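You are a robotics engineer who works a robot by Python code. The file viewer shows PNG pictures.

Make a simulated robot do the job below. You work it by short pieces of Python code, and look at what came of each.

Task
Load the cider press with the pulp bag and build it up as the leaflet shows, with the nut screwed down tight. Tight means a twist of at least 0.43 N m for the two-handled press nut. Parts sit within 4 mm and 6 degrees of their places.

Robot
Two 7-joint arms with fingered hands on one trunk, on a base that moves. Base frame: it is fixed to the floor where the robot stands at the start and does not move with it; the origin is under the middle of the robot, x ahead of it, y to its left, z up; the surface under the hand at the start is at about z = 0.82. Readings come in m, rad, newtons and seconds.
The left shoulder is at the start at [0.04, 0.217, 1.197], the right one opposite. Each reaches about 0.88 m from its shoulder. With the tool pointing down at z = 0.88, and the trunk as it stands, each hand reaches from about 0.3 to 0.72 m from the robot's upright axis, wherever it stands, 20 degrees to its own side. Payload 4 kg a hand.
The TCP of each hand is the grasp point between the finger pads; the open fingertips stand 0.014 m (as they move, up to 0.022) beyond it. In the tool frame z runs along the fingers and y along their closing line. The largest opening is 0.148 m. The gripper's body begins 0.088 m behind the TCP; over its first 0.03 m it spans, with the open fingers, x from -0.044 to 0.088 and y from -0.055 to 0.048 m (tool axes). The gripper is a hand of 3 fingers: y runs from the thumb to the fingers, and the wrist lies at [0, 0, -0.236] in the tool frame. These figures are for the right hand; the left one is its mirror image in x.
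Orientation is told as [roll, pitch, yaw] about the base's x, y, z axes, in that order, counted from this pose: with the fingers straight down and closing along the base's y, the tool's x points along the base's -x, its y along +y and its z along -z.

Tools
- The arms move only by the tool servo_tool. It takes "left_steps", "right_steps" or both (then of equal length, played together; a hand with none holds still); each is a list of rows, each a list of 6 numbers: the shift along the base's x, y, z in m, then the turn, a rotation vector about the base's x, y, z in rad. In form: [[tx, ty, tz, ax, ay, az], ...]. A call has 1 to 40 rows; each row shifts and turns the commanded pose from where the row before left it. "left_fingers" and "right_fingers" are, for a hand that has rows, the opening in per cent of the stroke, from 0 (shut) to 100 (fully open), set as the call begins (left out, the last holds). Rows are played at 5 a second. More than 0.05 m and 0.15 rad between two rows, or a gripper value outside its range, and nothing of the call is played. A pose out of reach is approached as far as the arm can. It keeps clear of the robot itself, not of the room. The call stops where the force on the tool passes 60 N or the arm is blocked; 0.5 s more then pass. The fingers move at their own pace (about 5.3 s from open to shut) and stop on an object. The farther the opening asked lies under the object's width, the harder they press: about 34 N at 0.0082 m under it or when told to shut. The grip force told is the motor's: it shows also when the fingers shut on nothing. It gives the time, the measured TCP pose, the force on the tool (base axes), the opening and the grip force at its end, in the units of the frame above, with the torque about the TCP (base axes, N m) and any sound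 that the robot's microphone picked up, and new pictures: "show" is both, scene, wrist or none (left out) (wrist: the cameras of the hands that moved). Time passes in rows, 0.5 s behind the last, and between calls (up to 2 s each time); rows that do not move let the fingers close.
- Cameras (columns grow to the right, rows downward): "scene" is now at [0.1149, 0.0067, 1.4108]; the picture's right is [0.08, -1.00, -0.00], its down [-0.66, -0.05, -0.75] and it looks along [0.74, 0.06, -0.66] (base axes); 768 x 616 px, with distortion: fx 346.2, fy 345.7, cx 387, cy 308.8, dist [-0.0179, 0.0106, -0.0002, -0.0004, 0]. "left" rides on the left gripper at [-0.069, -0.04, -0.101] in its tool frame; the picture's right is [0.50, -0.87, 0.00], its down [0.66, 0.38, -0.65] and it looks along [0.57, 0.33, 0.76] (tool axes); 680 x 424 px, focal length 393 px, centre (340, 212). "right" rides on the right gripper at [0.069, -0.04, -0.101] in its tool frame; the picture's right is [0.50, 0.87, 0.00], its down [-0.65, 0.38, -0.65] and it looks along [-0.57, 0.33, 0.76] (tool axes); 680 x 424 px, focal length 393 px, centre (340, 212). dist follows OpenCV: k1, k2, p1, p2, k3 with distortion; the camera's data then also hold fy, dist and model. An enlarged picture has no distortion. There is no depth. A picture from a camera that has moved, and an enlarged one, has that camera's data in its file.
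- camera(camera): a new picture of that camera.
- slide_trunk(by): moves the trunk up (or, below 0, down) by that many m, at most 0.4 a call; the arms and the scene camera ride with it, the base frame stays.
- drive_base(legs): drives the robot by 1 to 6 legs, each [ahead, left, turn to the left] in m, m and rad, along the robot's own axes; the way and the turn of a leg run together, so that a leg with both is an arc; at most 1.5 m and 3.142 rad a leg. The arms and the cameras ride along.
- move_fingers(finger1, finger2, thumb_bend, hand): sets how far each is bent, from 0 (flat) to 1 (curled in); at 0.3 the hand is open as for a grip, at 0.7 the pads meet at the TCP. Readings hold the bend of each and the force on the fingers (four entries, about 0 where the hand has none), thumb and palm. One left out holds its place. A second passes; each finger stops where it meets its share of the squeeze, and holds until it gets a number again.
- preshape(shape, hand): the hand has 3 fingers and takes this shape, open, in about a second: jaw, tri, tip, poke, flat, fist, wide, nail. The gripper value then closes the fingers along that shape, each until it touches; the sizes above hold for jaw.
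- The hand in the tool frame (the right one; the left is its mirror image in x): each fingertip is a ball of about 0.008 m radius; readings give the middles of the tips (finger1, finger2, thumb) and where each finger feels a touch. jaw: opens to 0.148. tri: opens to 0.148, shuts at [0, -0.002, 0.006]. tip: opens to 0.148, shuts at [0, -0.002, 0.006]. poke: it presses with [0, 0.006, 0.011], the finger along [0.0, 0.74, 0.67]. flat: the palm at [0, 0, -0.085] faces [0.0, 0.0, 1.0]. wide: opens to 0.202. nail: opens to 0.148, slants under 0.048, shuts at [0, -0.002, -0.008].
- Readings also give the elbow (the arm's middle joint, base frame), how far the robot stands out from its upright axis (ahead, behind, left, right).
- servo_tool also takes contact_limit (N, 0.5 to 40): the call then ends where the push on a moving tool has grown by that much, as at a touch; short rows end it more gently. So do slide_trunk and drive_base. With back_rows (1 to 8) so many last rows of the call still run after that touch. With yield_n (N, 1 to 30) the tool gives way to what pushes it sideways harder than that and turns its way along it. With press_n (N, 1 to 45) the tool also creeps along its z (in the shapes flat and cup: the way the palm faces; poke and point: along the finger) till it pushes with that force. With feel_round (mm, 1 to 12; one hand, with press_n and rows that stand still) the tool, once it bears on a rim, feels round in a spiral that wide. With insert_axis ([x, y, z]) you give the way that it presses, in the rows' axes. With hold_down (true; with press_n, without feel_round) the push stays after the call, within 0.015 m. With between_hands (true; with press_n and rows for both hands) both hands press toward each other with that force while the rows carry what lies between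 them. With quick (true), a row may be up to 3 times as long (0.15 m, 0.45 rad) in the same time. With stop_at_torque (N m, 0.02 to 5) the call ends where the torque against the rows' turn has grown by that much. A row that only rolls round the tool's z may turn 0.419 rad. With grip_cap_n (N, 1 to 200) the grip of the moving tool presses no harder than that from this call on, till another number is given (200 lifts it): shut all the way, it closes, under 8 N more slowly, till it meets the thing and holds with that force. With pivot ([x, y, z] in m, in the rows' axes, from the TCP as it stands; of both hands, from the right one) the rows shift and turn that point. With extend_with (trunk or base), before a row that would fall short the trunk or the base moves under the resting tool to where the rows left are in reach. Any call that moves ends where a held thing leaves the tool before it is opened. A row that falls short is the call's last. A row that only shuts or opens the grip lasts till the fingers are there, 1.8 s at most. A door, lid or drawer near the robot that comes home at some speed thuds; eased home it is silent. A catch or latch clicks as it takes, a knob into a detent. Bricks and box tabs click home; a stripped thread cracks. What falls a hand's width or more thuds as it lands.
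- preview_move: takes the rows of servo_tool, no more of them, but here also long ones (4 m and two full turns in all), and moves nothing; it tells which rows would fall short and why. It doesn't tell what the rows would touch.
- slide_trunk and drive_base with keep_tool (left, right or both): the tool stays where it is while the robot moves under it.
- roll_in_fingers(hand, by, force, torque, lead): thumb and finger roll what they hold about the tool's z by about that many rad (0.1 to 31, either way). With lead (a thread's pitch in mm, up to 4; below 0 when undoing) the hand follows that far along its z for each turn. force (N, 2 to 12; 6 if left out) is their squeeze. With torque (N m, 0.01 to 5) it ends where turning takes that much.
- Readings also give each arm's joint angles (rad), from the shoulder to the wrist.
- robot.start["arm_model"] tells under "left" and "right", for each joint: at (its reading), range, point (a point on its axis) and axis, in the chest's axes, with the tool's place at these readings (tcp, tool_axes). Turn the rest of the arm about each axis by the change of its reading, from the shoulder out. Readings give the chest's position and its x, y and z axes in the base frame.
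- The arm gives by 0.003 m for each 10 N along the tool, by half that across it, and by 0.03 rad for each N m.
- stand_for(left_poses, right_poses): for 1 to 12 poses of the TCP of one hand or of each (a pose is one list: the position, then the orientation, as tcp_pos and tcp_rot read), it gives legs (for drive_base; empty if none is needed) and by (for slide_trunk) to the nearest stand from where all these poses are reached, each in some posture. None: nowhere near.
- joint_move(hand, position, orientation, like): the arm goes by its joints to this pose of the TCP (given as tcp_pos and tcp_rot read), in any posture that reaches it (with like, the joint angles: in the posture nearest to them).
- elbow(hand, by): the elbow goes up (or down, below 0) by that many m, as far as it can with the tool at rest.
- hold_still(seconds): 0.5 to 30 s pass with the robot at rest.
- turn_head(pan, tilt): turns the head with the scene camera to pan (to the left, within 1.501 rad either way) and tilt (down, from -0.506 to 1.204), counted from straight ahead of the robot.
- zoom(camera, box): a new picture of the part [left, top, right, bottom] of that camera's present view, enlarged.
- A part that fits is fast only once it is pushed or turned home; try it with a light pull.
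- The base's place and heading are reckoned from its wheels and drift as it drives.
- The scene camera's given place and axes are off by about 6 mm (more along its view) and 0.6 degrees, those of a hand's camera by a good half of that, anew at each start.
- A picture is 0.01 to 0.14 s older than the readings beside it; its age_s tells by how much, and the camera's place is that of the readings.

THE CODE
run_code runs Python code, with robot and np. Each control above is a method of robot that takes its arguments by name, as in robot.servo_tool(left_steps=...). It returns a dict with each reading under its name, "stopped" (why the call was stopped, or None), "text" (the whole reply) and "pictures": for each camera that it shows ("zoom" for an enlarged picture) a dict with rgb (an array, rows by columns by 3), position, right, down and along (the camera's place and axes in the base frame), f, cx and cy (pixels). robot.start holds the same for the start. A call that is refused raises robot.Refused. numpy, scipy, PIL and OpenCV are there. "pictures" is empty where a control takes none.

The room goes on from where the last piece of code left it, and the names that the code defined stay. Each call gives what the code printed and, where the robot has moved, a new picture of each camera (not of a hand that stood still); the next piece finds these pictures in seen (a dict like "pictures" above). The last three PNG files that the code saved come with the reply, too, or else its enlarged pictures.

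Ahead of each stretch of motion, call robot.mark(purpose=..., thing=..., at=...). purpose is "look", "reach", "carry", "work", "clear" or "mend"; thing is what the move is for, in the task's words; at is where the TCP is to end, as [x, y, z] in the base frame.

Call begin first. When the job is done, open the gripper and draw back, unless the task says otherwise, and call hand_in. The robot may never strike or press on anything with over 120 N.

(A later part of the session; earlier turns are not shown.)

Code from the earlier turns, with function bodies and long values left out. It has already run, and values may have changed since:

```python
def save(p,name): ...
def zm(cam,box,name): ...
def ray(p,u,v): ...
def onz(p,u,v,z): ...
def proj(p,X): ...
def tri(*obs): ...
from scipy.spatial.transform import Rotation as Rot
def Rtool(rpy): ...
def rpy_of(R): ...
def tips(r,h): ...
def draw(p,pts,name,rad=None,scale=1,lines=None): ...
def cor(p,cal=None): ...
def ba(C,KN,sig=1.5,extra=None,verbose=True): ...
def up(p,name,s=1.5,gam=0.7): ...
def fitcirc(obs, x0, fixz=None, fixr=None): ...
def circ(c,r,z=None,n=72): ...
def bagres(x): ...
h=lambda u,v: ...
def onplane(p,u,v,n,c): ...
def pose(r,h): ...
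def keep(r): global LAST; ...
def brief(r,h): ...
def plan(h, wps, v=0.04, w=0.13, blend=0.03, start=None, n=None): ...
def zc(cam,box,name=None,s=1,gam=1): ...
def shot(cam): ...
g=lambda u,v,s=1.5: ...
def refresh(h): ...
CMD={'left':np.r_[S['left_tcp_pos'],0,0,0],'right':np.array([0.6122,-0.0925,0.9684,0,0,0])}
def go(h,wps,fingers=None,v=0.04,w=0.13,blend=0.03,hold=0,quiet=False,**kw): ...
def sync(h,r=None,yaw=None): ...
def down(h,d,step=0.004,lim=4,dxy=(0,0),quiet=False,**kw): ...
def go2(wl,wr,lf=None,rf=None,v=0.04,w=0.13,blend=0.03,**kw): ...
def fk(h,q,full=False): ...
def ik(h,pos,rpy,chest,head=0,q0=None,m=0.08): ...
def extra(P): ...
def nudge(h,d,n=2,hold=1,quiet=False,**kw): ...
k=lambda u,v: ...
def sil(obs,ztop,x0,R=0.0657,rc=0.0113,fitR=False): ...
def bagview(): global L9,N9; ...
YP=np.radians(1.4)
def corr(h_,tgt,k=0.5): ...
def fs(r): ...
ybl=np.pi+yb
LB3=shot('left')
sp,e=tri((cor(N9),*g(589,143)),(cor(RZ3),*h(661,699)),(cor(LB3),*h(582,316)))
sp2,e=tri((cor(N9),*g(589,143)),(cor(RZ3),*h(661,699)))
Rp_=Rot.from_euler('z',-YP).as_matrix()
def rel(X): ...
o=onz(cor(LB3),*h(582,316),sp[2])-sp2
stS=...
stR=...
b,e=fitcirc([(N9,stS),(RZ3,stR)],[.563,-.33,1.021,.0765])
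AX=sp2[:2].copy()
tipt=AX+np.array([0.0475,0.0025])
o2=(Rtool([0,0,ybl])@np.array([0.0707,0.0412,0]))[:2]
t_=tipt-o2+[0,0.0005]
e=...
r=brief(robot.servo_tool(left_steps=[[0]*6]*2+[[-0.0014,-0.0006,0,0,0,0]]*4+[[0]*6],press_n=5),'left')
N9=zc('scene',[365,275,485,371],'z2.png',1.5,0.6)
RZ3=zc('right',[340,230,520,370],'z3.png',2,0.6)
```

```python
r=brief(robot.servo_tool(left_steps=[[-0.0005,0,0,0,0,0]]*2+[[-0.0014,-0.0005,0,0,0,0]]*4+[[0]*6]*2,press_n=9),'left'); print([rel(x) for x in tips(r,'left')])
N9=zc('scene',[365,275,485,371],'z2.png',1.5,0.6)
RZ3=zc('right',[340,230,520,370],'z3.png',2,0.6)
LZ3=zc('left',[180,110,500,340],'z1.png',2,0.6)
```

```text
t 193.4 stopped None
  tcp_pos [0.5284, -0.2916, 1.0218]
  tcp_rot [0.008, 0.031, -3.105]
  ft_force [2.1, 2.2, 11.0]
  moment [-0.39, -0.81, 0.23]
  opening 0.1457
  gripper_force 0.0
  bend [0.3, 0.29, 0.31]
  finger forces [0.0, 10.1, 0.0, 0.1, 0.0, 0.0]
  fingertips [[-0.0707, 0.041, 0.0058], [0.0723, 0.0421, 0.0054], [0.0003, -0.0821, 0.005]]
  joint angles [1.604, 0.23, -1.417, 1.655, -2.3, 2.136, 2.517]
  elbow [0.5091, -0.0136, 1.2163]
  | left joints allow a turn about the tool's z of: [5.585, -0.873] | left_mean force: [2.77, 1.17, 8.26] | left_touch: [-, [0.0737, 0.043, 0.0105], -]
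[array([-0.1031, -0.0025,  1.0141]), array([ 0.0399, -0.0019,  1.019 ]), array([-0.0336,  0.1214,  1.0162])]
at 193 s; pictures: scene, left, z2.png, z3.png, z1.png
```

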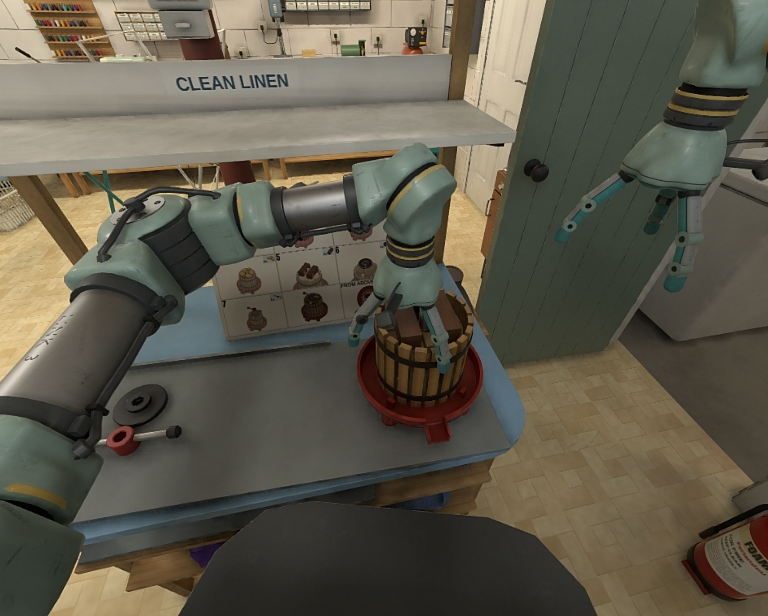

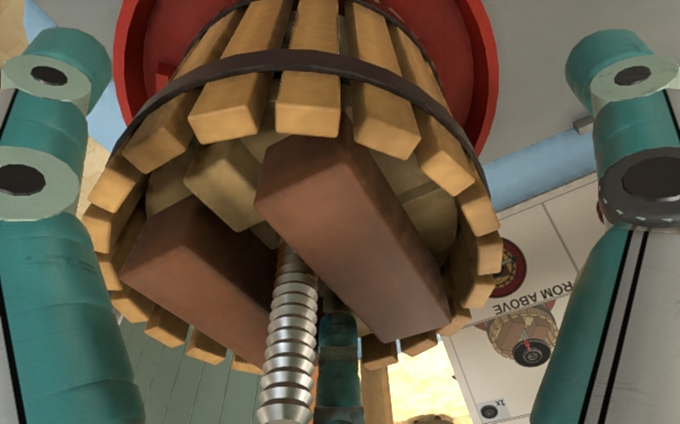

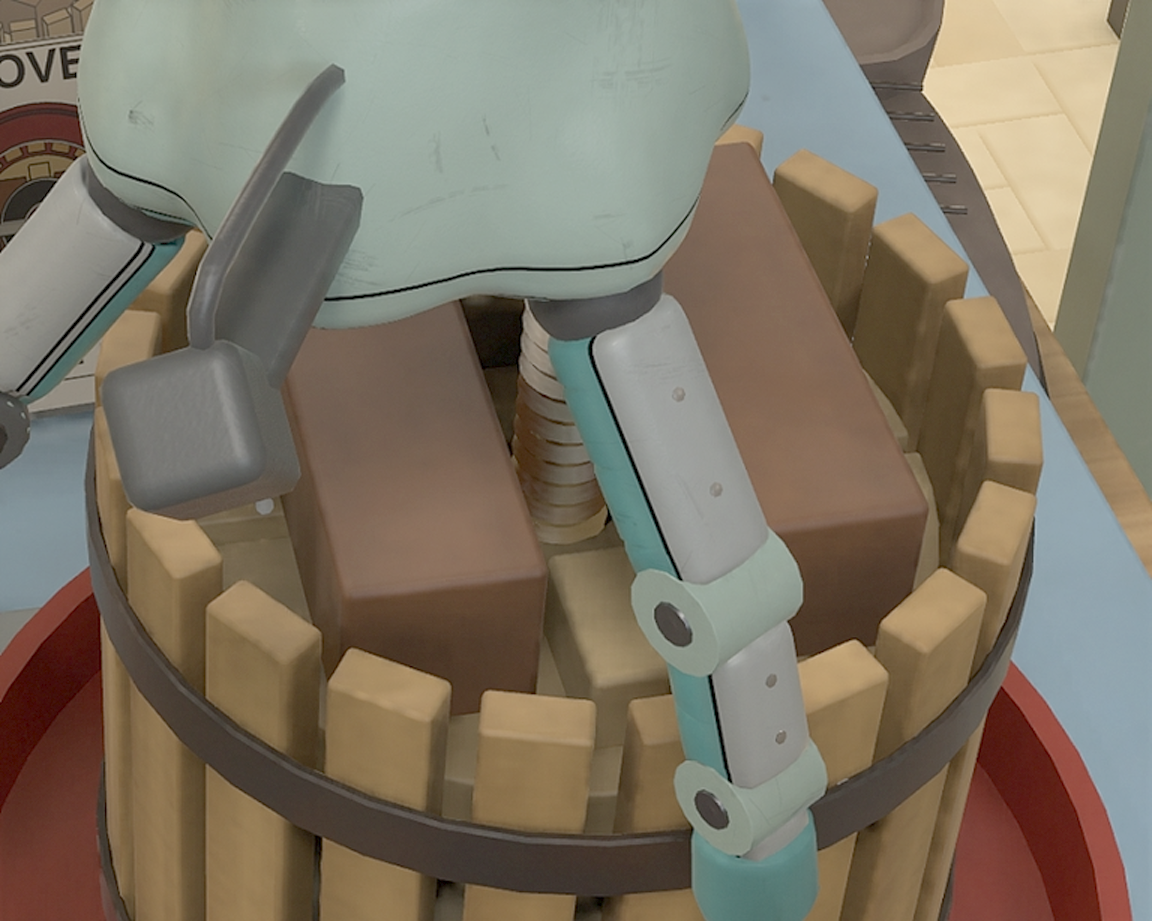

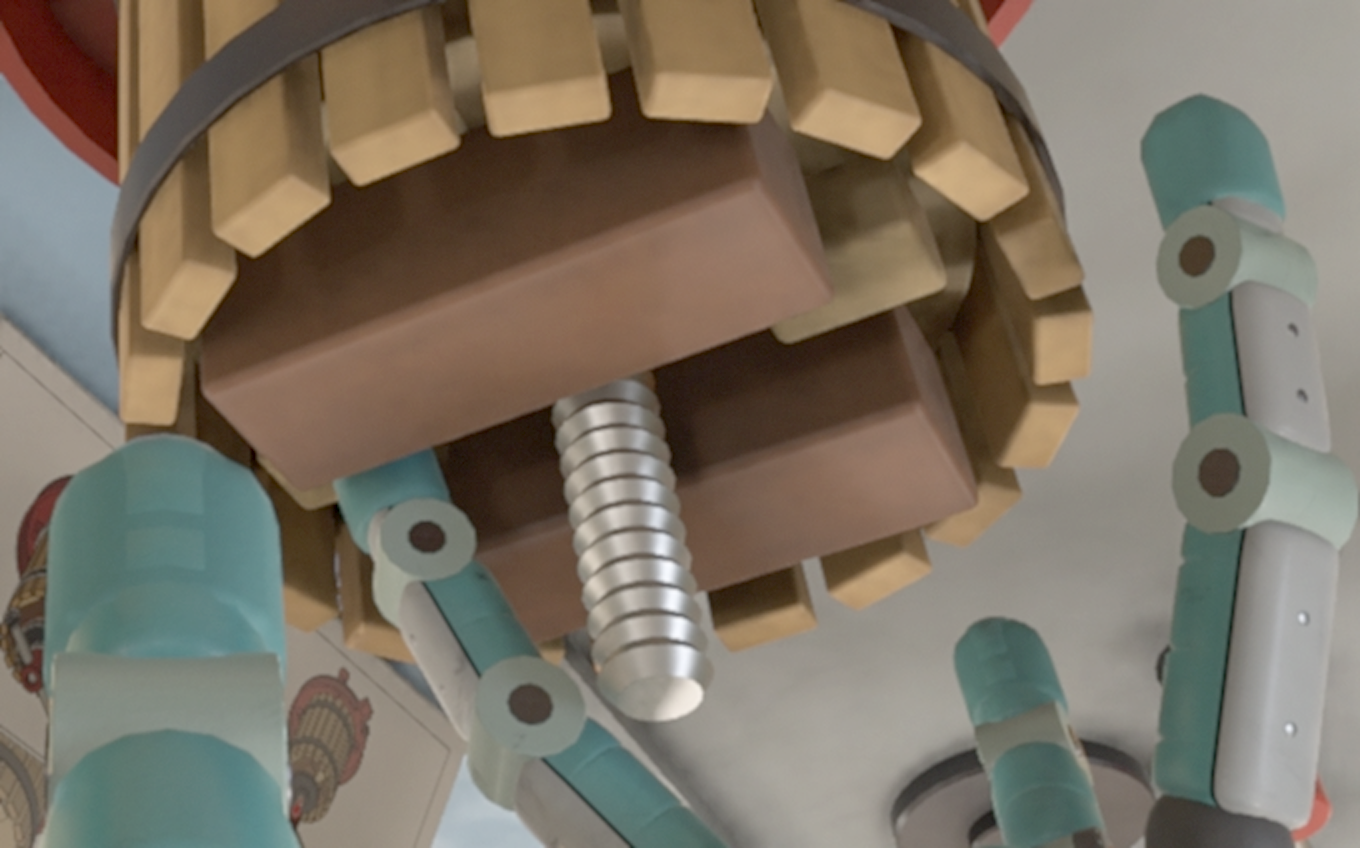

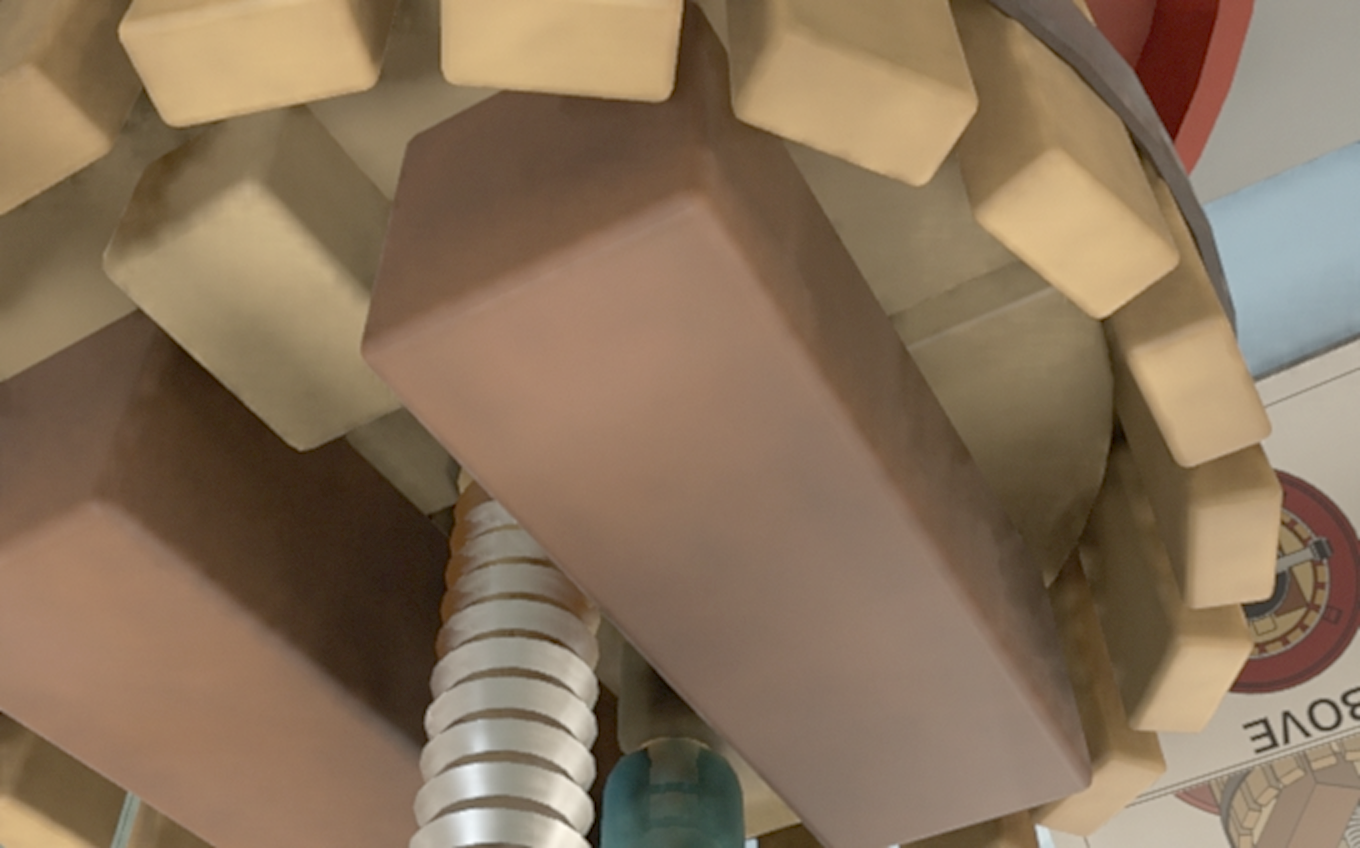

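```python
robot.mark(purpose='mend',thing='second half plate',at=[AX[0]-0.0035,AX[1]-0.0015,1.010])
rows=[[0.002,0.001,0.003,0,0,0],[0.003,0,0.01,0,0,0],[0.003,-0.002,0.014,0,0,0],[0.002,-0.002,0.01,0,0,0]]
r=keep(robot.servo_tool(left_steps=rows)); sync('left'); print(r['left_tcp_pos'],r['left_tcp_rot'],r['left_finger forces'])
assert r['left_tcp_pos'][2]>1.048
r=keep(robot.preshape(shape='wide',hand='left'))
r=go('left',[[AX[0]+0.001,AX[1]+0.001,1.055,ybl],[AX[0]+0.001,AX[1]+0.001,1.0095,ybl]],v=0.016,blend=0.006,fingers=93)
T=(refresh('left')+np.array(r['left_tcp_pos']))/2; print(rel(T))
```

```text
[0.5362, -0.2967, 1.0519] [-0.006, 0.006, -3.114] [0.0, 0.0, 0.0, 0.0, 0.1, 0.0]
t 197.6 stopped None
  tcp_pos [0.5634, -0.3271, 1.0129]
  tcp_rot [0.0, 0.001, -3.113]
  ft_force [-0.2, -0.2, -0.2]
  moment [0.01, 0.04, 0.02]
  opening 0.1878
  gripper_force 0.0
  bend [0.12, 0.13, 0.08]
  finger forces [0.0, 0.0, 0.0, 0.0, 0.0, 0.0]
  fingertips [[-0.0876, 0.0509, -0.0072], [0.0877, 0.0515, -0.0064], [-0.0004, -0.102, -0.0069]]
  joint angles [1.613, 0.122, -1.459, 1.379, -2.267, 2.087, 2.372]
  elbow [0.5032, -0.054, 1.2179]
  | left joints allow a turn about the tool's z of: [5.411, -0.873]
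  cmd [ 0.5634 -0.3292  1.0095  0.      0.      3.1713]
[0.0009 0.0032 1.0119]
at 198 s; pictures: scene, left
```

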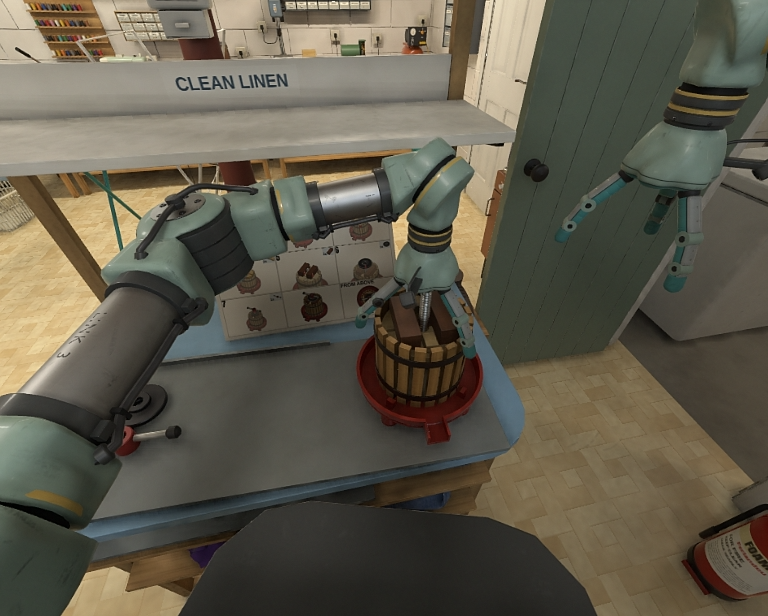

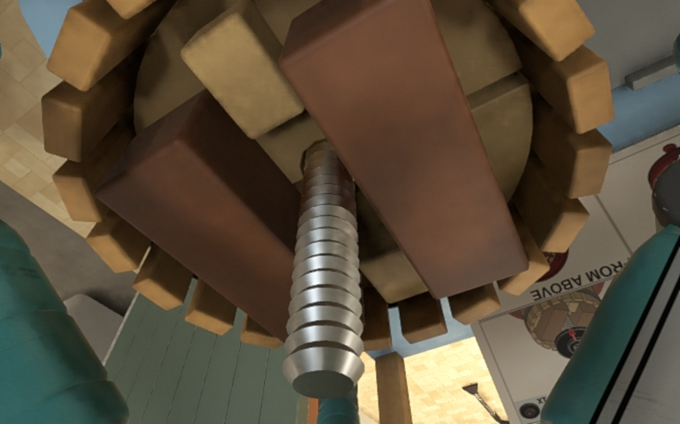

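```python
r=brief(robot.servo_tool(left_steps=[[0,0,-0.001,0,0,0]]+[[0]*6]*4,left_fingers=65,grip_cap_n=24),'left'); CMD['left'][2]-=0.001
B0=np.array(r['left_tcp_pos'])
r=nudge('left',[-0.0058,-0.002,0.0015],n=4,hold=1,contact_limit=10); print(np.array(r['left_tcp_pos'])-B0)
N9=zc('scene',[365,275,485,371],'z2.png',1.5,0.6)
RZ3=zc('right',[340,230,520,370],'z3.png',2,0.6)
LB3=shot('left'); up(LB3,'z1.png',2,0.6)
```

```text
t 199.4 stopped None
  tcp_pos [0.5638, -0.3273, 1.0108]
  tcp_rot [0.004, 0.003, -3.116]
  ft_force [1.2, -1.7, 3.3]
  moment [-0.03, -0.04, -0.08]
  opening 0.1648
  gripper_force 23.4
  bend [0.23, 0.23, 0.22]
  finger forces [26.6, 26.1, 0.0, 0.0, 23.2, 0.0]
  fingertips [[-0.078, 0.0449, 0.0009], [0.0785, 0.0453, 0.0012], [0.0002, -0.0866, 0.0023]]
  joint angles [1.613, 0.124, -1.457, 1.382, -2.269, 2.084, 2.372]
  elbow [0.5027, -0.0514, 1.2152]
  | left joints allow a turn about the tool's z of: [5.411, -0.873] | left_mean force: [0.92, -1.98, 3.47] | left_touch: [[-0.073, 0.0419, -0.0085], [0.0734, 0.0416, -0.007], [-0.0005, -0.0815, -0.0069]]
t 200.8 stopped None
  tcp_pos [0.5589, -0.3281, 1.0117]
  tcp_rot [0.0, 0.004, -3.11]
  ft_force [2.8, 2.9, 2.4]
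  moment [-0.1, 0.01, -0.01]
  opening 0.1647
  gripper_force 23.8
  bend [0.24, 0.24, 0.21]
  finger forces [25.1, 25.6, 0.0, 0.0, 24.3, 0.0]
  fingertips [[-0.078, 0.0449, 0.0009], [0.0792, 0.0435, 0.0008], [0.0002, -0.0866, 0.0023]]
  joint angles [1.611, 0.122, -1.454, 1.4, -2.271, 2.089, 2.393]
  elbow [0.5009, -0.0531, 1.2156]
  | left joints allow a turn about the tool's z of: [5.411, -0.873] | left_touch: [[-0.0719, 0.0419, -0.0085], [0.0731, 0.0413, -0.0071], [-0.0003, -0.0822, -0.0072]]
[-0.0049 -0.0008  0.0009]
at 201 s; pictures: scene, left, z2.png, z3.png, z1.png
```

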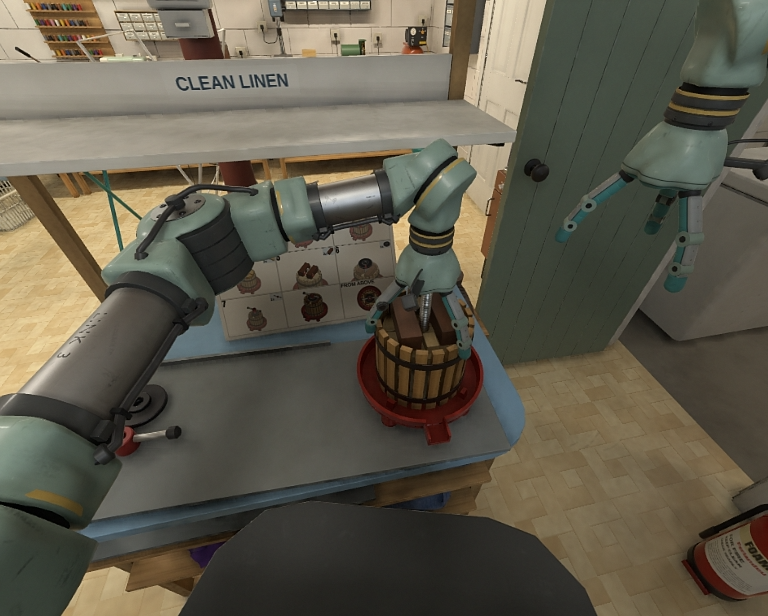

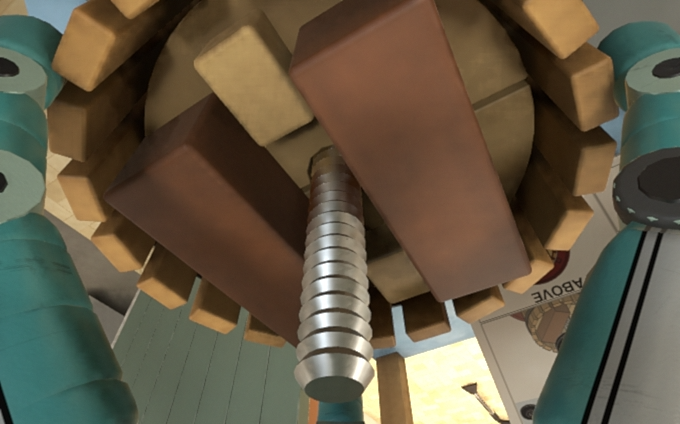

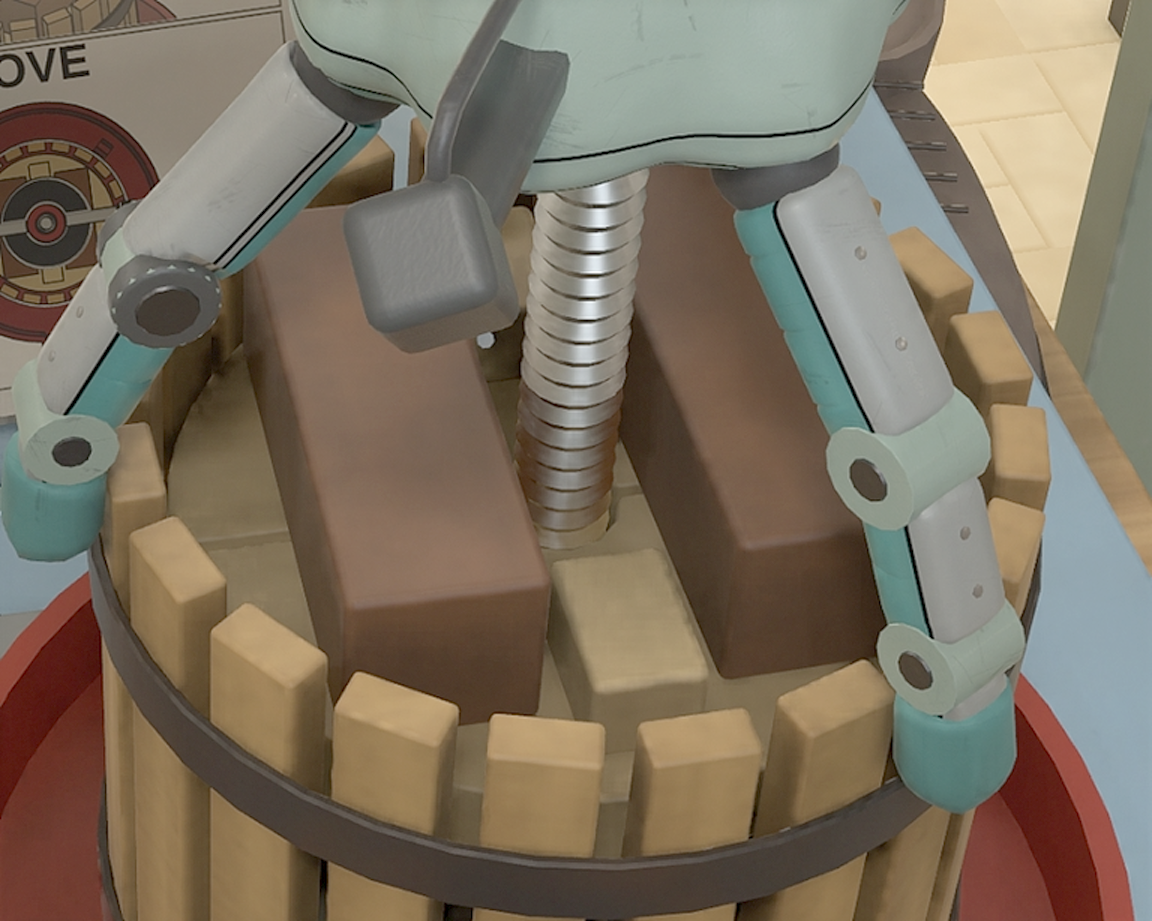

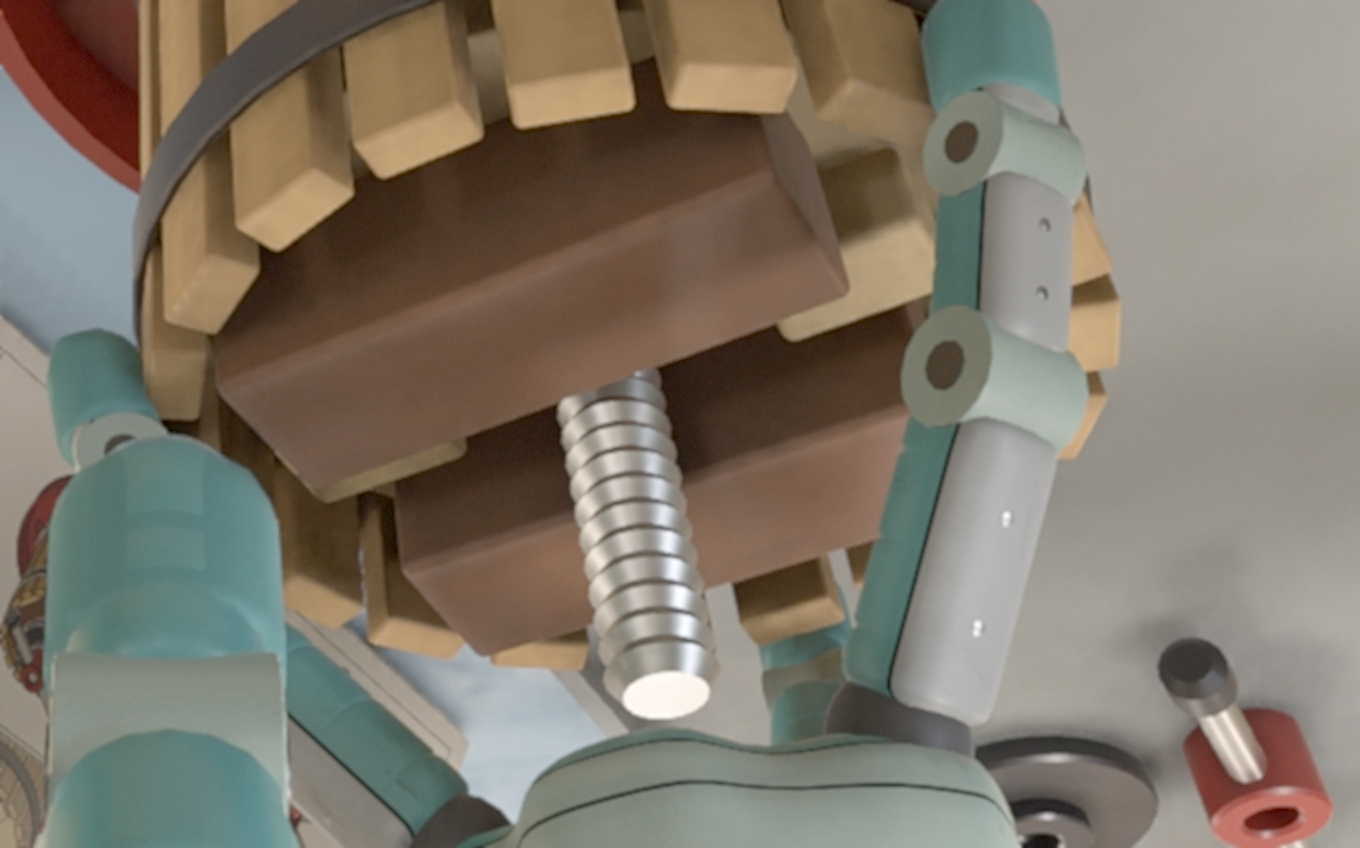

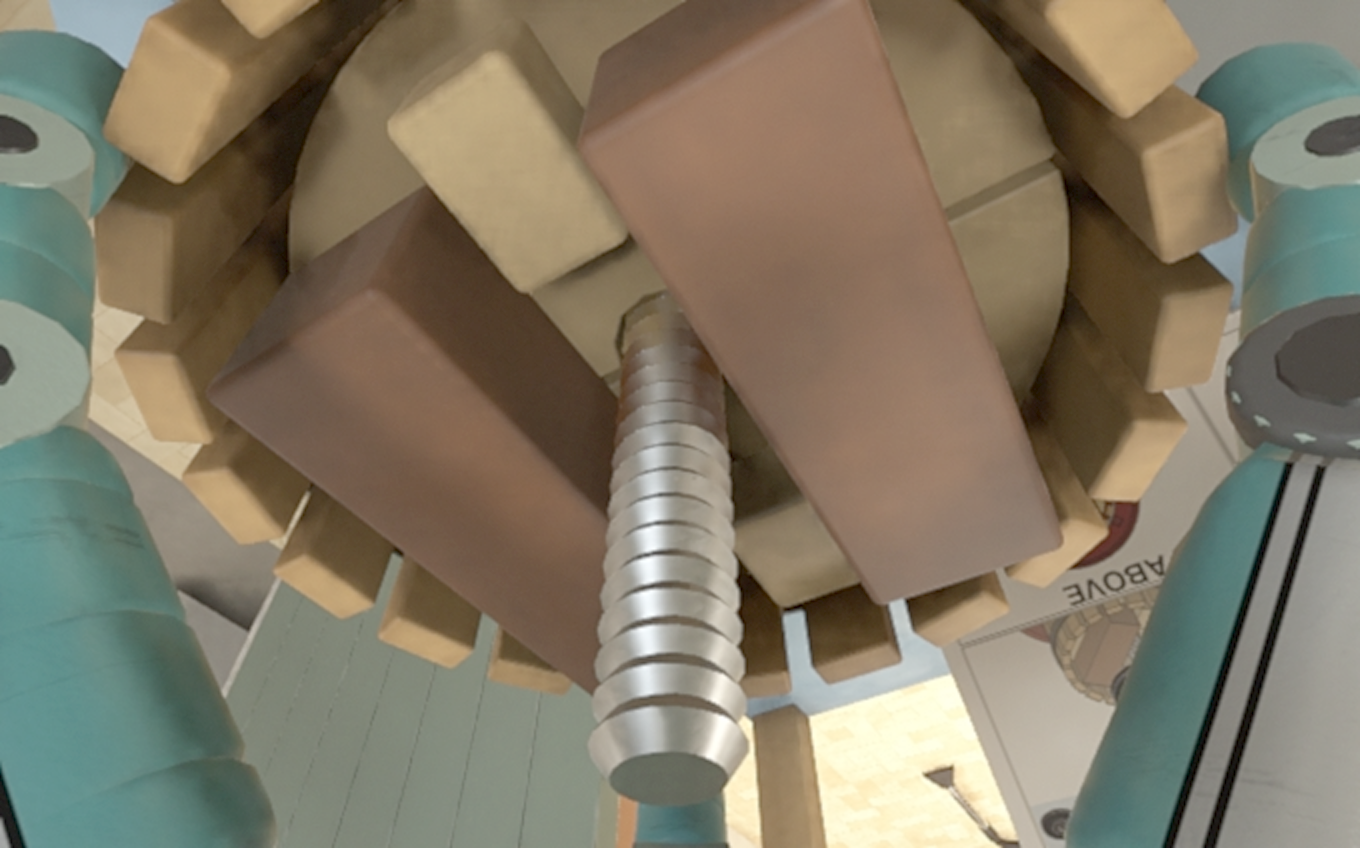

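```python
print(sp2, AX, YP)
s=shot('scene'); 
uv=proj(cor(s),np.array([[AX[0],AX[1],1.02]]))[0]; print(uv)
box=[uv[0]-80,uv[1]-64,uv[0]+80,uv[1]+64]
A1=zc('scene',box); print(A1['rgb'].shape)
A2=zc('right',[320,210,540,390]); print(A2['rgb'].shape)
L=[circ(AX,0.0807,1.0215),circ(AX,0.0722,1.0215),circ(AX,0.009,1.074)]
draw(cor(A1),[],'a1.png',scale=1.5,lines=L)
draw(cor(A2),[],'a2.png',scale=1.5,lines=L)
A3=shot('left'); draw(cor(A3),[],'a3.png',scale=2,lines=L)
```

```text
[ 0.5624 -0.3302  1.076 ] [ 0.5624 -0.3302] 0.024434609527920613
[424.0735 316.0085]
(614, 768, 3)
(424, 680, 3)
at 201 s; pictures: a1.png, a2.png, a3.png
```

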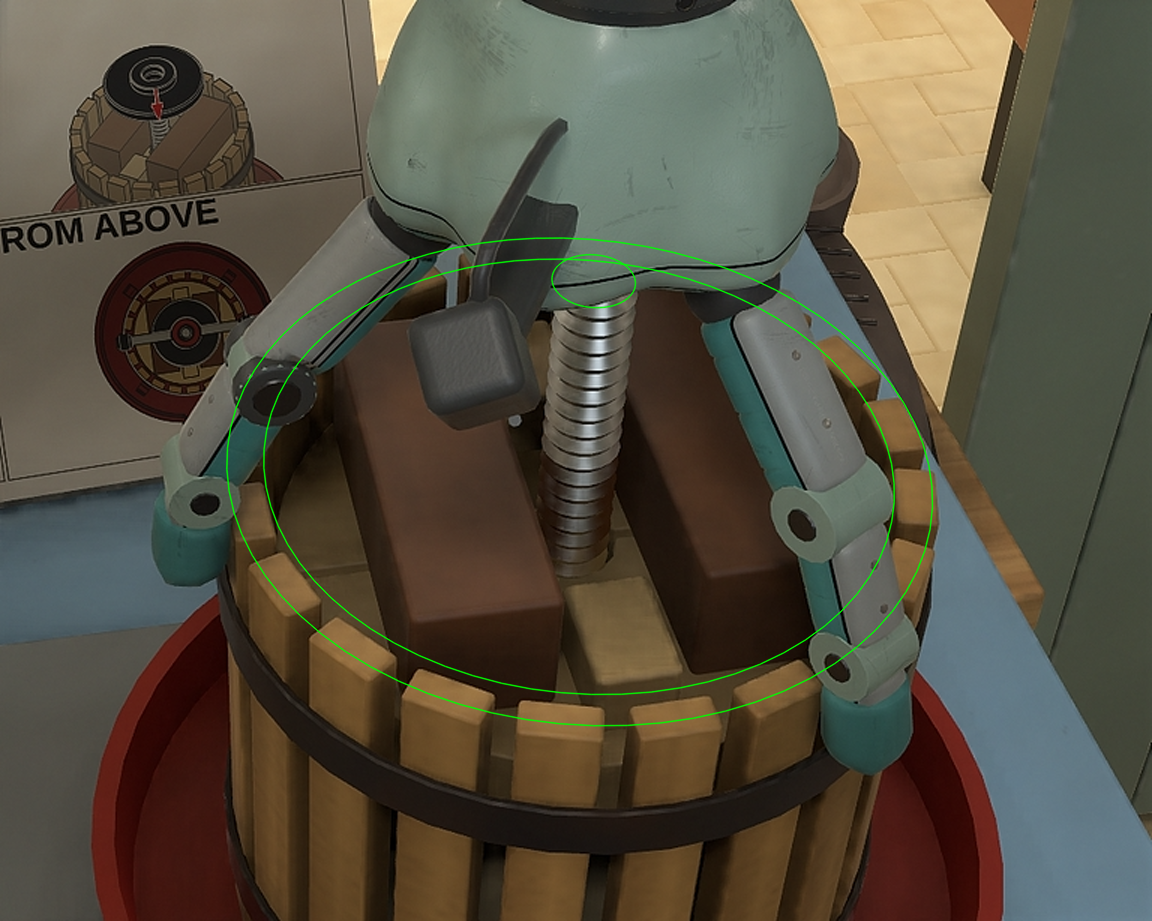

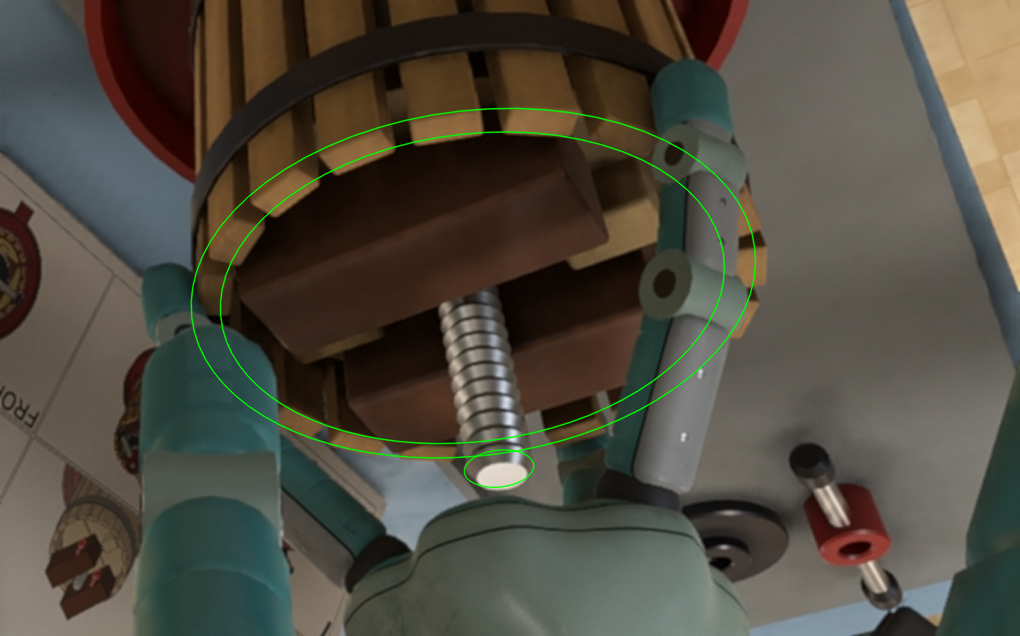

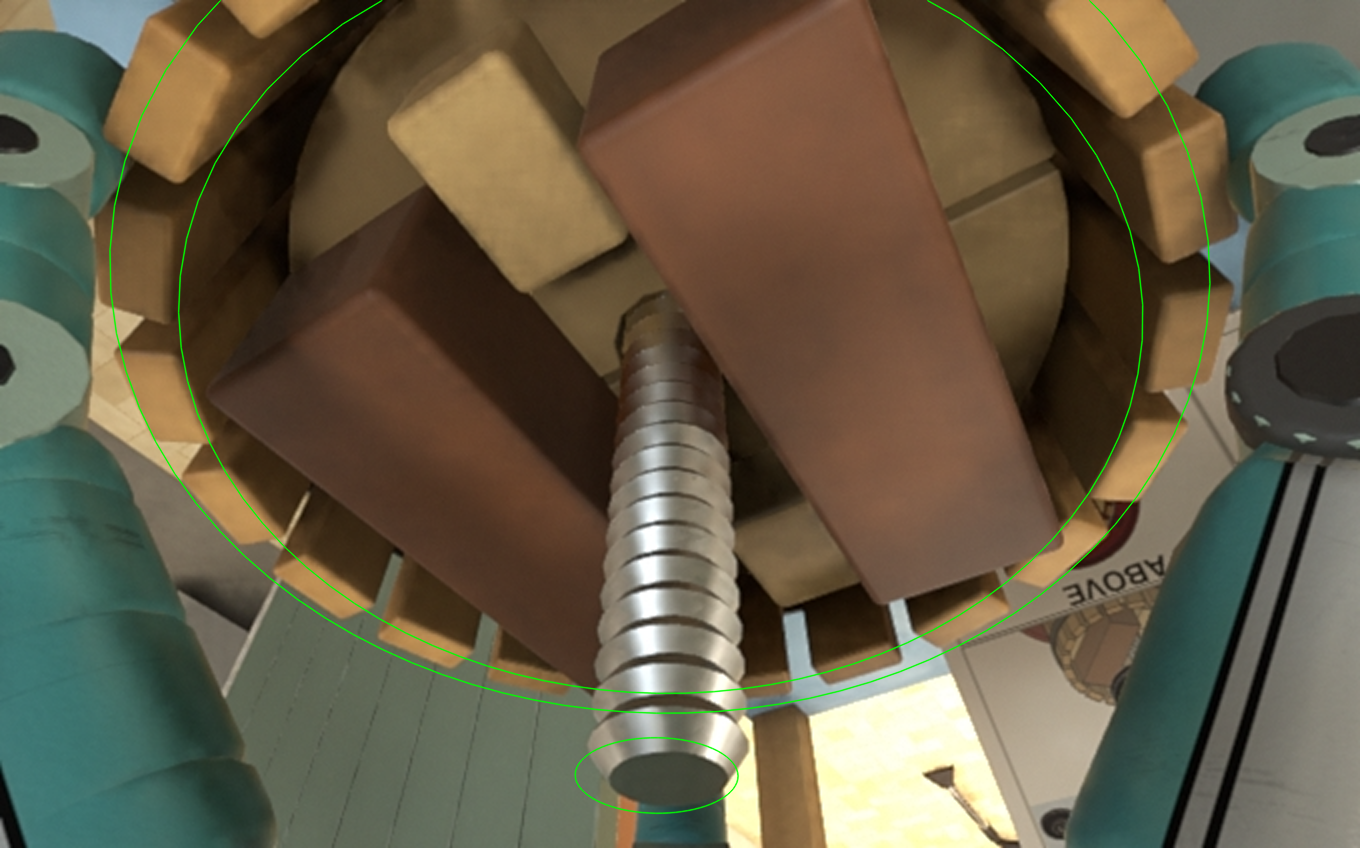

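```python
robot.mark(purpose='mend',thing='basket',at=[0.5628,-0.328,1.011])
r=nudge('left',[0.0055,0.002,0],n=4,hold=2)
A1=zc('scene',box); A2=zc('right',[320,210,540,390])
draw(cor(A1),[],'a1.png',scale=1.5,lines=L)
draw(cor(A2),[],'a2.png',scale=1.5,lines=L)
A3=shot('left'); draw(cor(A3),[],'a3.png',scale=2,lines=L)
```

```text
t 202.1 stopped None
  tcp_pos [0.5607, -0.3275, 1.0122]
  tcp_rot [0.001, 0.004, -3.113]
  ft_force [-3.6, 1.3, 3.4]
  moment [0.02, -0.14, 0.03]
  opening 0.1647
  gripper_force 23.8
  bend [0.23, 0.24, 0.22]
  finger forces [27.7, 22.5, 0.0, 0.1, 22.7, 0.1]
  fingertips [[-0.0781, 0.0434, 0.0011], [0.0783, 0.045, 0.0003], [0.0002, -0.0866, 0.0023]]
  joint angles [1.613, 0.12, -1.459, 1.382, -2.267, 2.086, 2.375]
  elbow [0.5036, -0.054, 1.2163]
  | left joints allow a turn about the tool's z of: [5.411, -0.873] | left_mean force: [-2.79, 0.17, 3.33] | left_touch: [[-0.0727, 0.0414, -0.0078], [0.0725, 0.0417, -0.0073], [-0.0002, -0.0817, -0.0067]]
at 202 s; pictures: scene, a1.png, a2.png, a3.png
```

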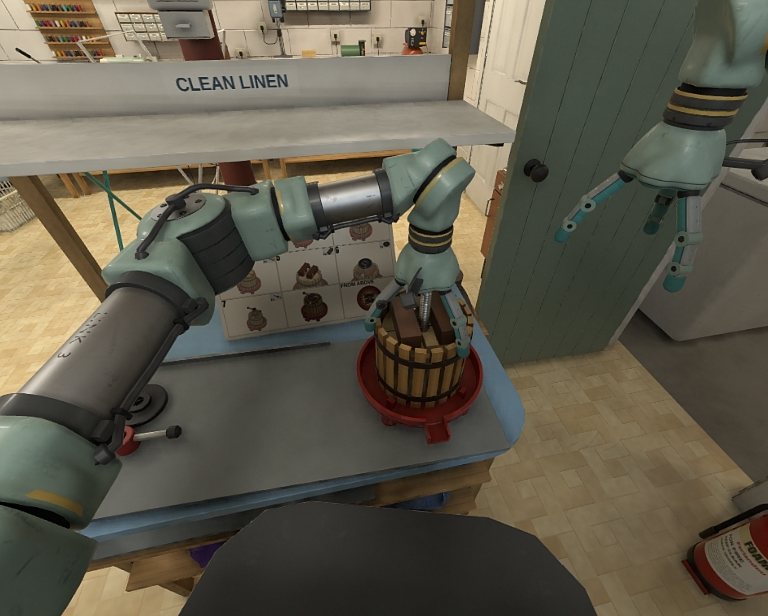

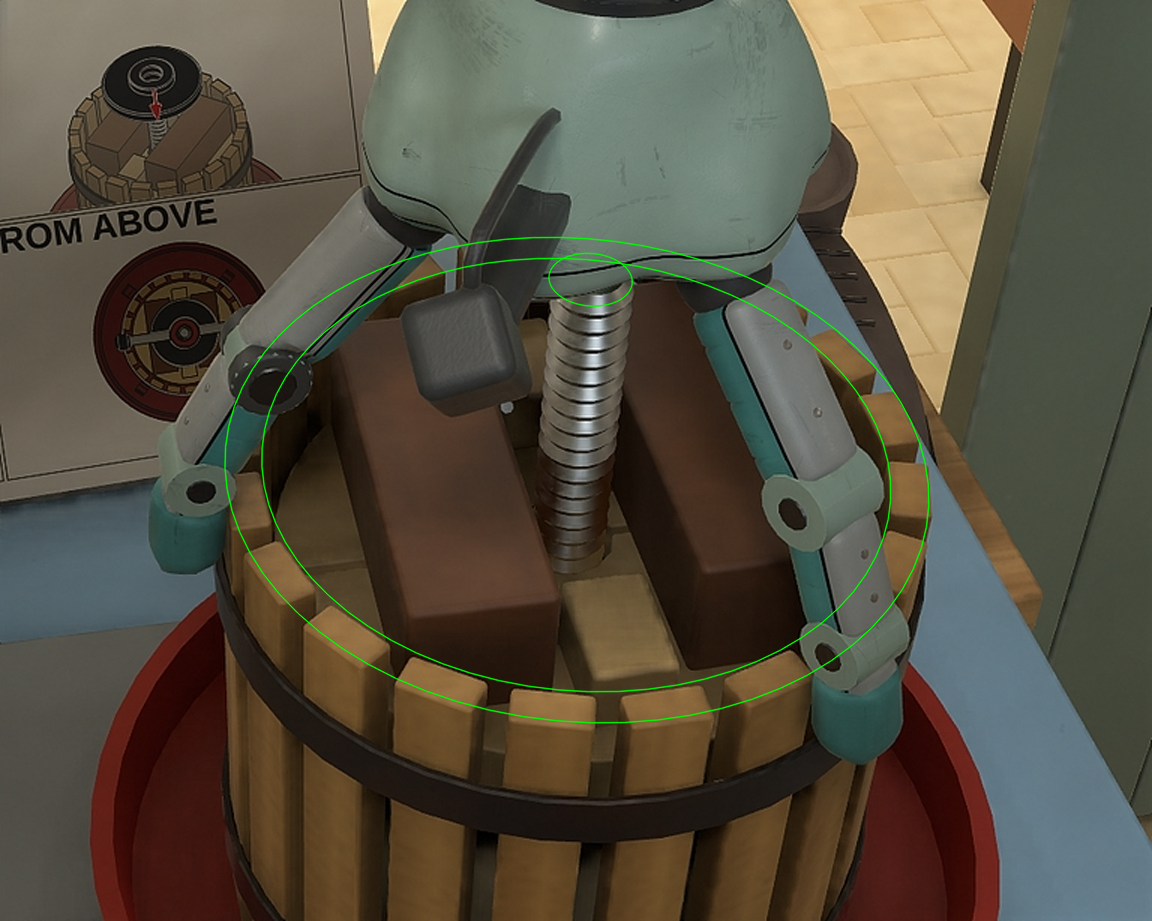

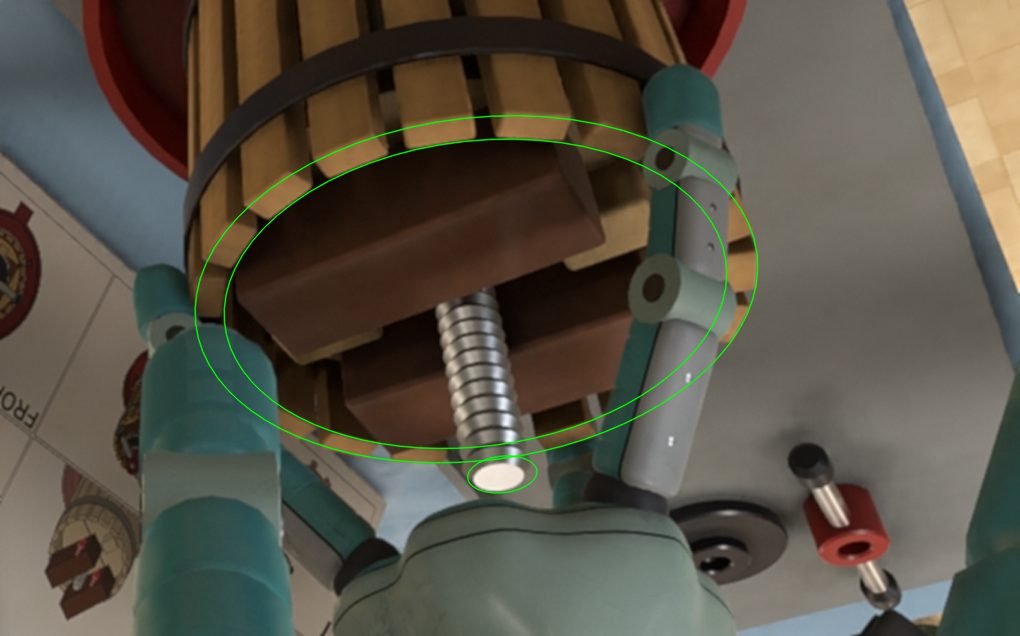

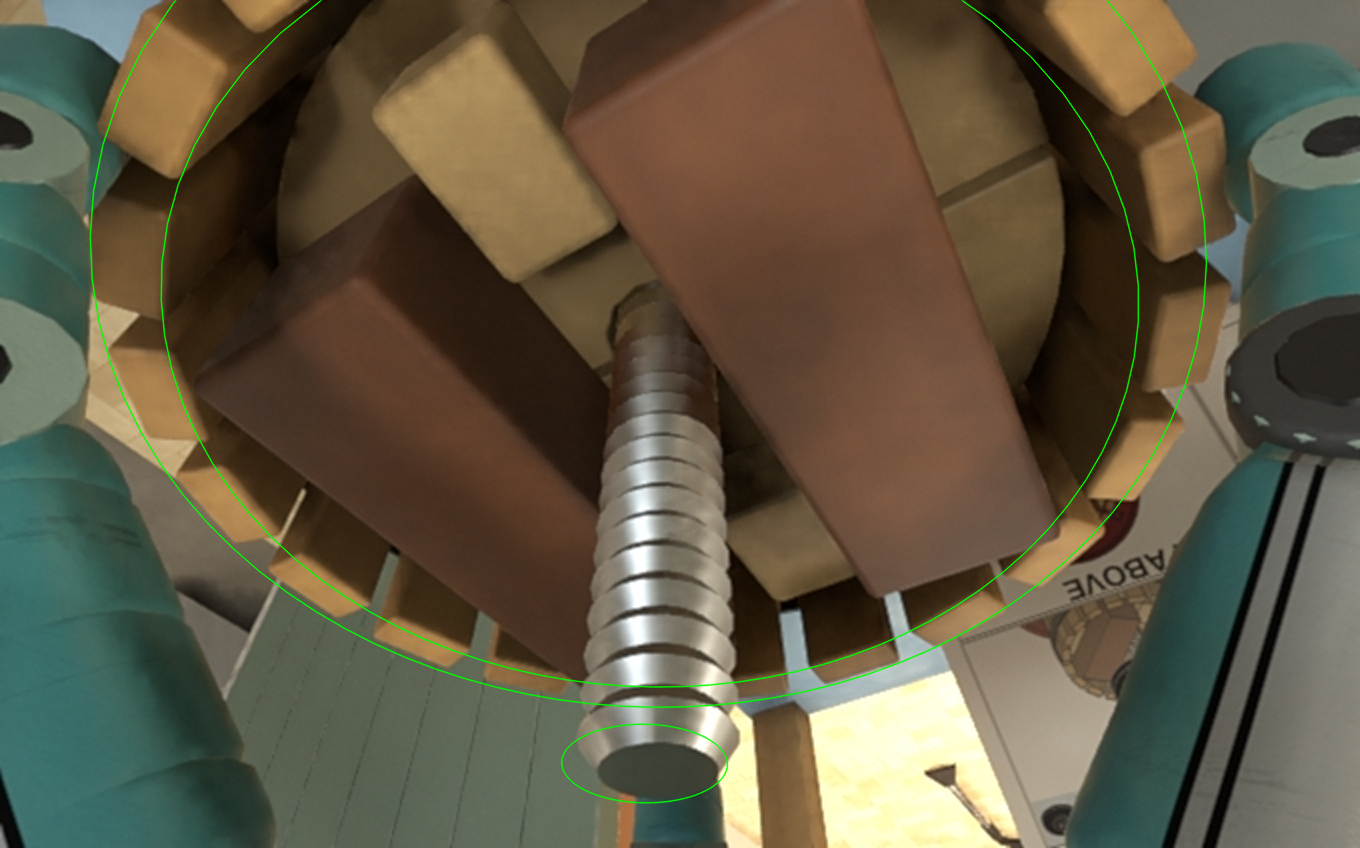

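```python
A4=zc('scene',[345,300,495,450]); print(A4['rgb'].shape)
L2=[circ(AX,0.0807,1.0215),circ(AX,0.0807,0.872),circ(AX,0.009,1.074)]
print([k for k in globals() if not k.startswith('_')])
draw(cor(A4),[],'a4.png',scale=2,lines=L2)
```

```text
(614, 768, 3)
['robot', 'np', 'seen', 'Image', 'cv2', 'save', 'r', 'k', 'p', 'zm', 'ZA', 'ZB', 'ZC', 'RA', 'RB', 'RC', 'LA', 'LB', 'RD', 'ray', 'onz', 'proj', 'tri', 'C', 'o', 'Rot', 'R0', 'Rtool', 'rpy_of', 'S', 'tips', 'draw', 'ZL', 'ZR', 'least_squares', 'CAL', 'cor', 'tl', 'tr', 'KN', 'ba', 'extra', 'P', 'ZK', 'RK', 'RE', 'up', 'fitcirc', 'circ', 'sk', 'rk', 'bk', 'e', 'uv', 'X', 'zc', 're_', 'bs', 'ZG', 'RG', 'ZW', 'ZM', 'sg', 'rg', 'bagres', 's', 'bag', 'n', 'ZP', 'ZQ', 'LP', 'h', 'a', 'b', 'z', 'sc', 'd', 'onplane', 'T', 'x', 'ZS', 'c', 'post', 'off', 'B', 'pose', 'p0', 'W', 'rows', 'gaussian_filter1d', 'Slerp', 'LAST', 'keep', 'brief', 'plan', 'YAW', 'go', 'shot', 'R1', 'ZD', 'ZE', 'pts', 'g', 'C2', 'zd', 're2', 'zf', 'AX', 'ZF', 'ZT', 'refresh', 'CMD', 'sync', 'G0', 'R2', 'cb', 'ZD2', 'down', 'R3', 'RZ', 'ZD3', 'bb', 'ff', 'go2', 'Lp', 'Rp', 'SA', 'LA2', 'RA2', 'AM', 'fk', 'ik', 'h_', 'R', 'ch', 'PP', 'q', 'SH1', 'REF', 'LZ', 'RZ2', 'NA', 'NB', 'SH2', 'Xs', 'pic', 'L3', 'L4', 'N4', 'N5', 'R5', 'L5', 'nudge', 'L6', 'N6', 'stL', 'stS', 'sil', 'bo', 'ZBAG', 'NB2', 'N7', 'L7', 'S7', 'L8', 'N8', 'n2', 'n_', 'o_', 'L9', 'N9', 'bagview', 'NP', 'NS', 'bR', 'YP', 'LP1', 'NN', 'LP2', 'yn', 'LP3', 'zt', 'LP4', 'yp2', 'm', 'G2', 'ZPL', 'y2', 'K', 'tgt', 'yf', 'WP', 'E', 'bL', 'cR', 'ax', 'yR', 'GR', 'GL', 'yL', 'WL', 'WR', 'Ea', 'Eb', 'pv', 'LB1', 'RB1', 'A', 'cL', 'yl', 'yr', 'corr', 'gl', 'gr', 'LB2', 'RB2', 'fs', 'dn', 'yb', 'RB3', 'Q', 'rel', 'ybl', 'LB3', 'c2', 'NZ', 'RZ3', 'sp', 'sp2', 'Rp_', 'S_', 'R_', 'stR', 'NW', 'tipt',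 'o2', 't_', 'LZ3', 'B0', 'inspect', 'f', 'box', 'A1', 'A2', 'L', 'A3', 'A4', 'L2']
at 202 s; pictures: a4.png
```

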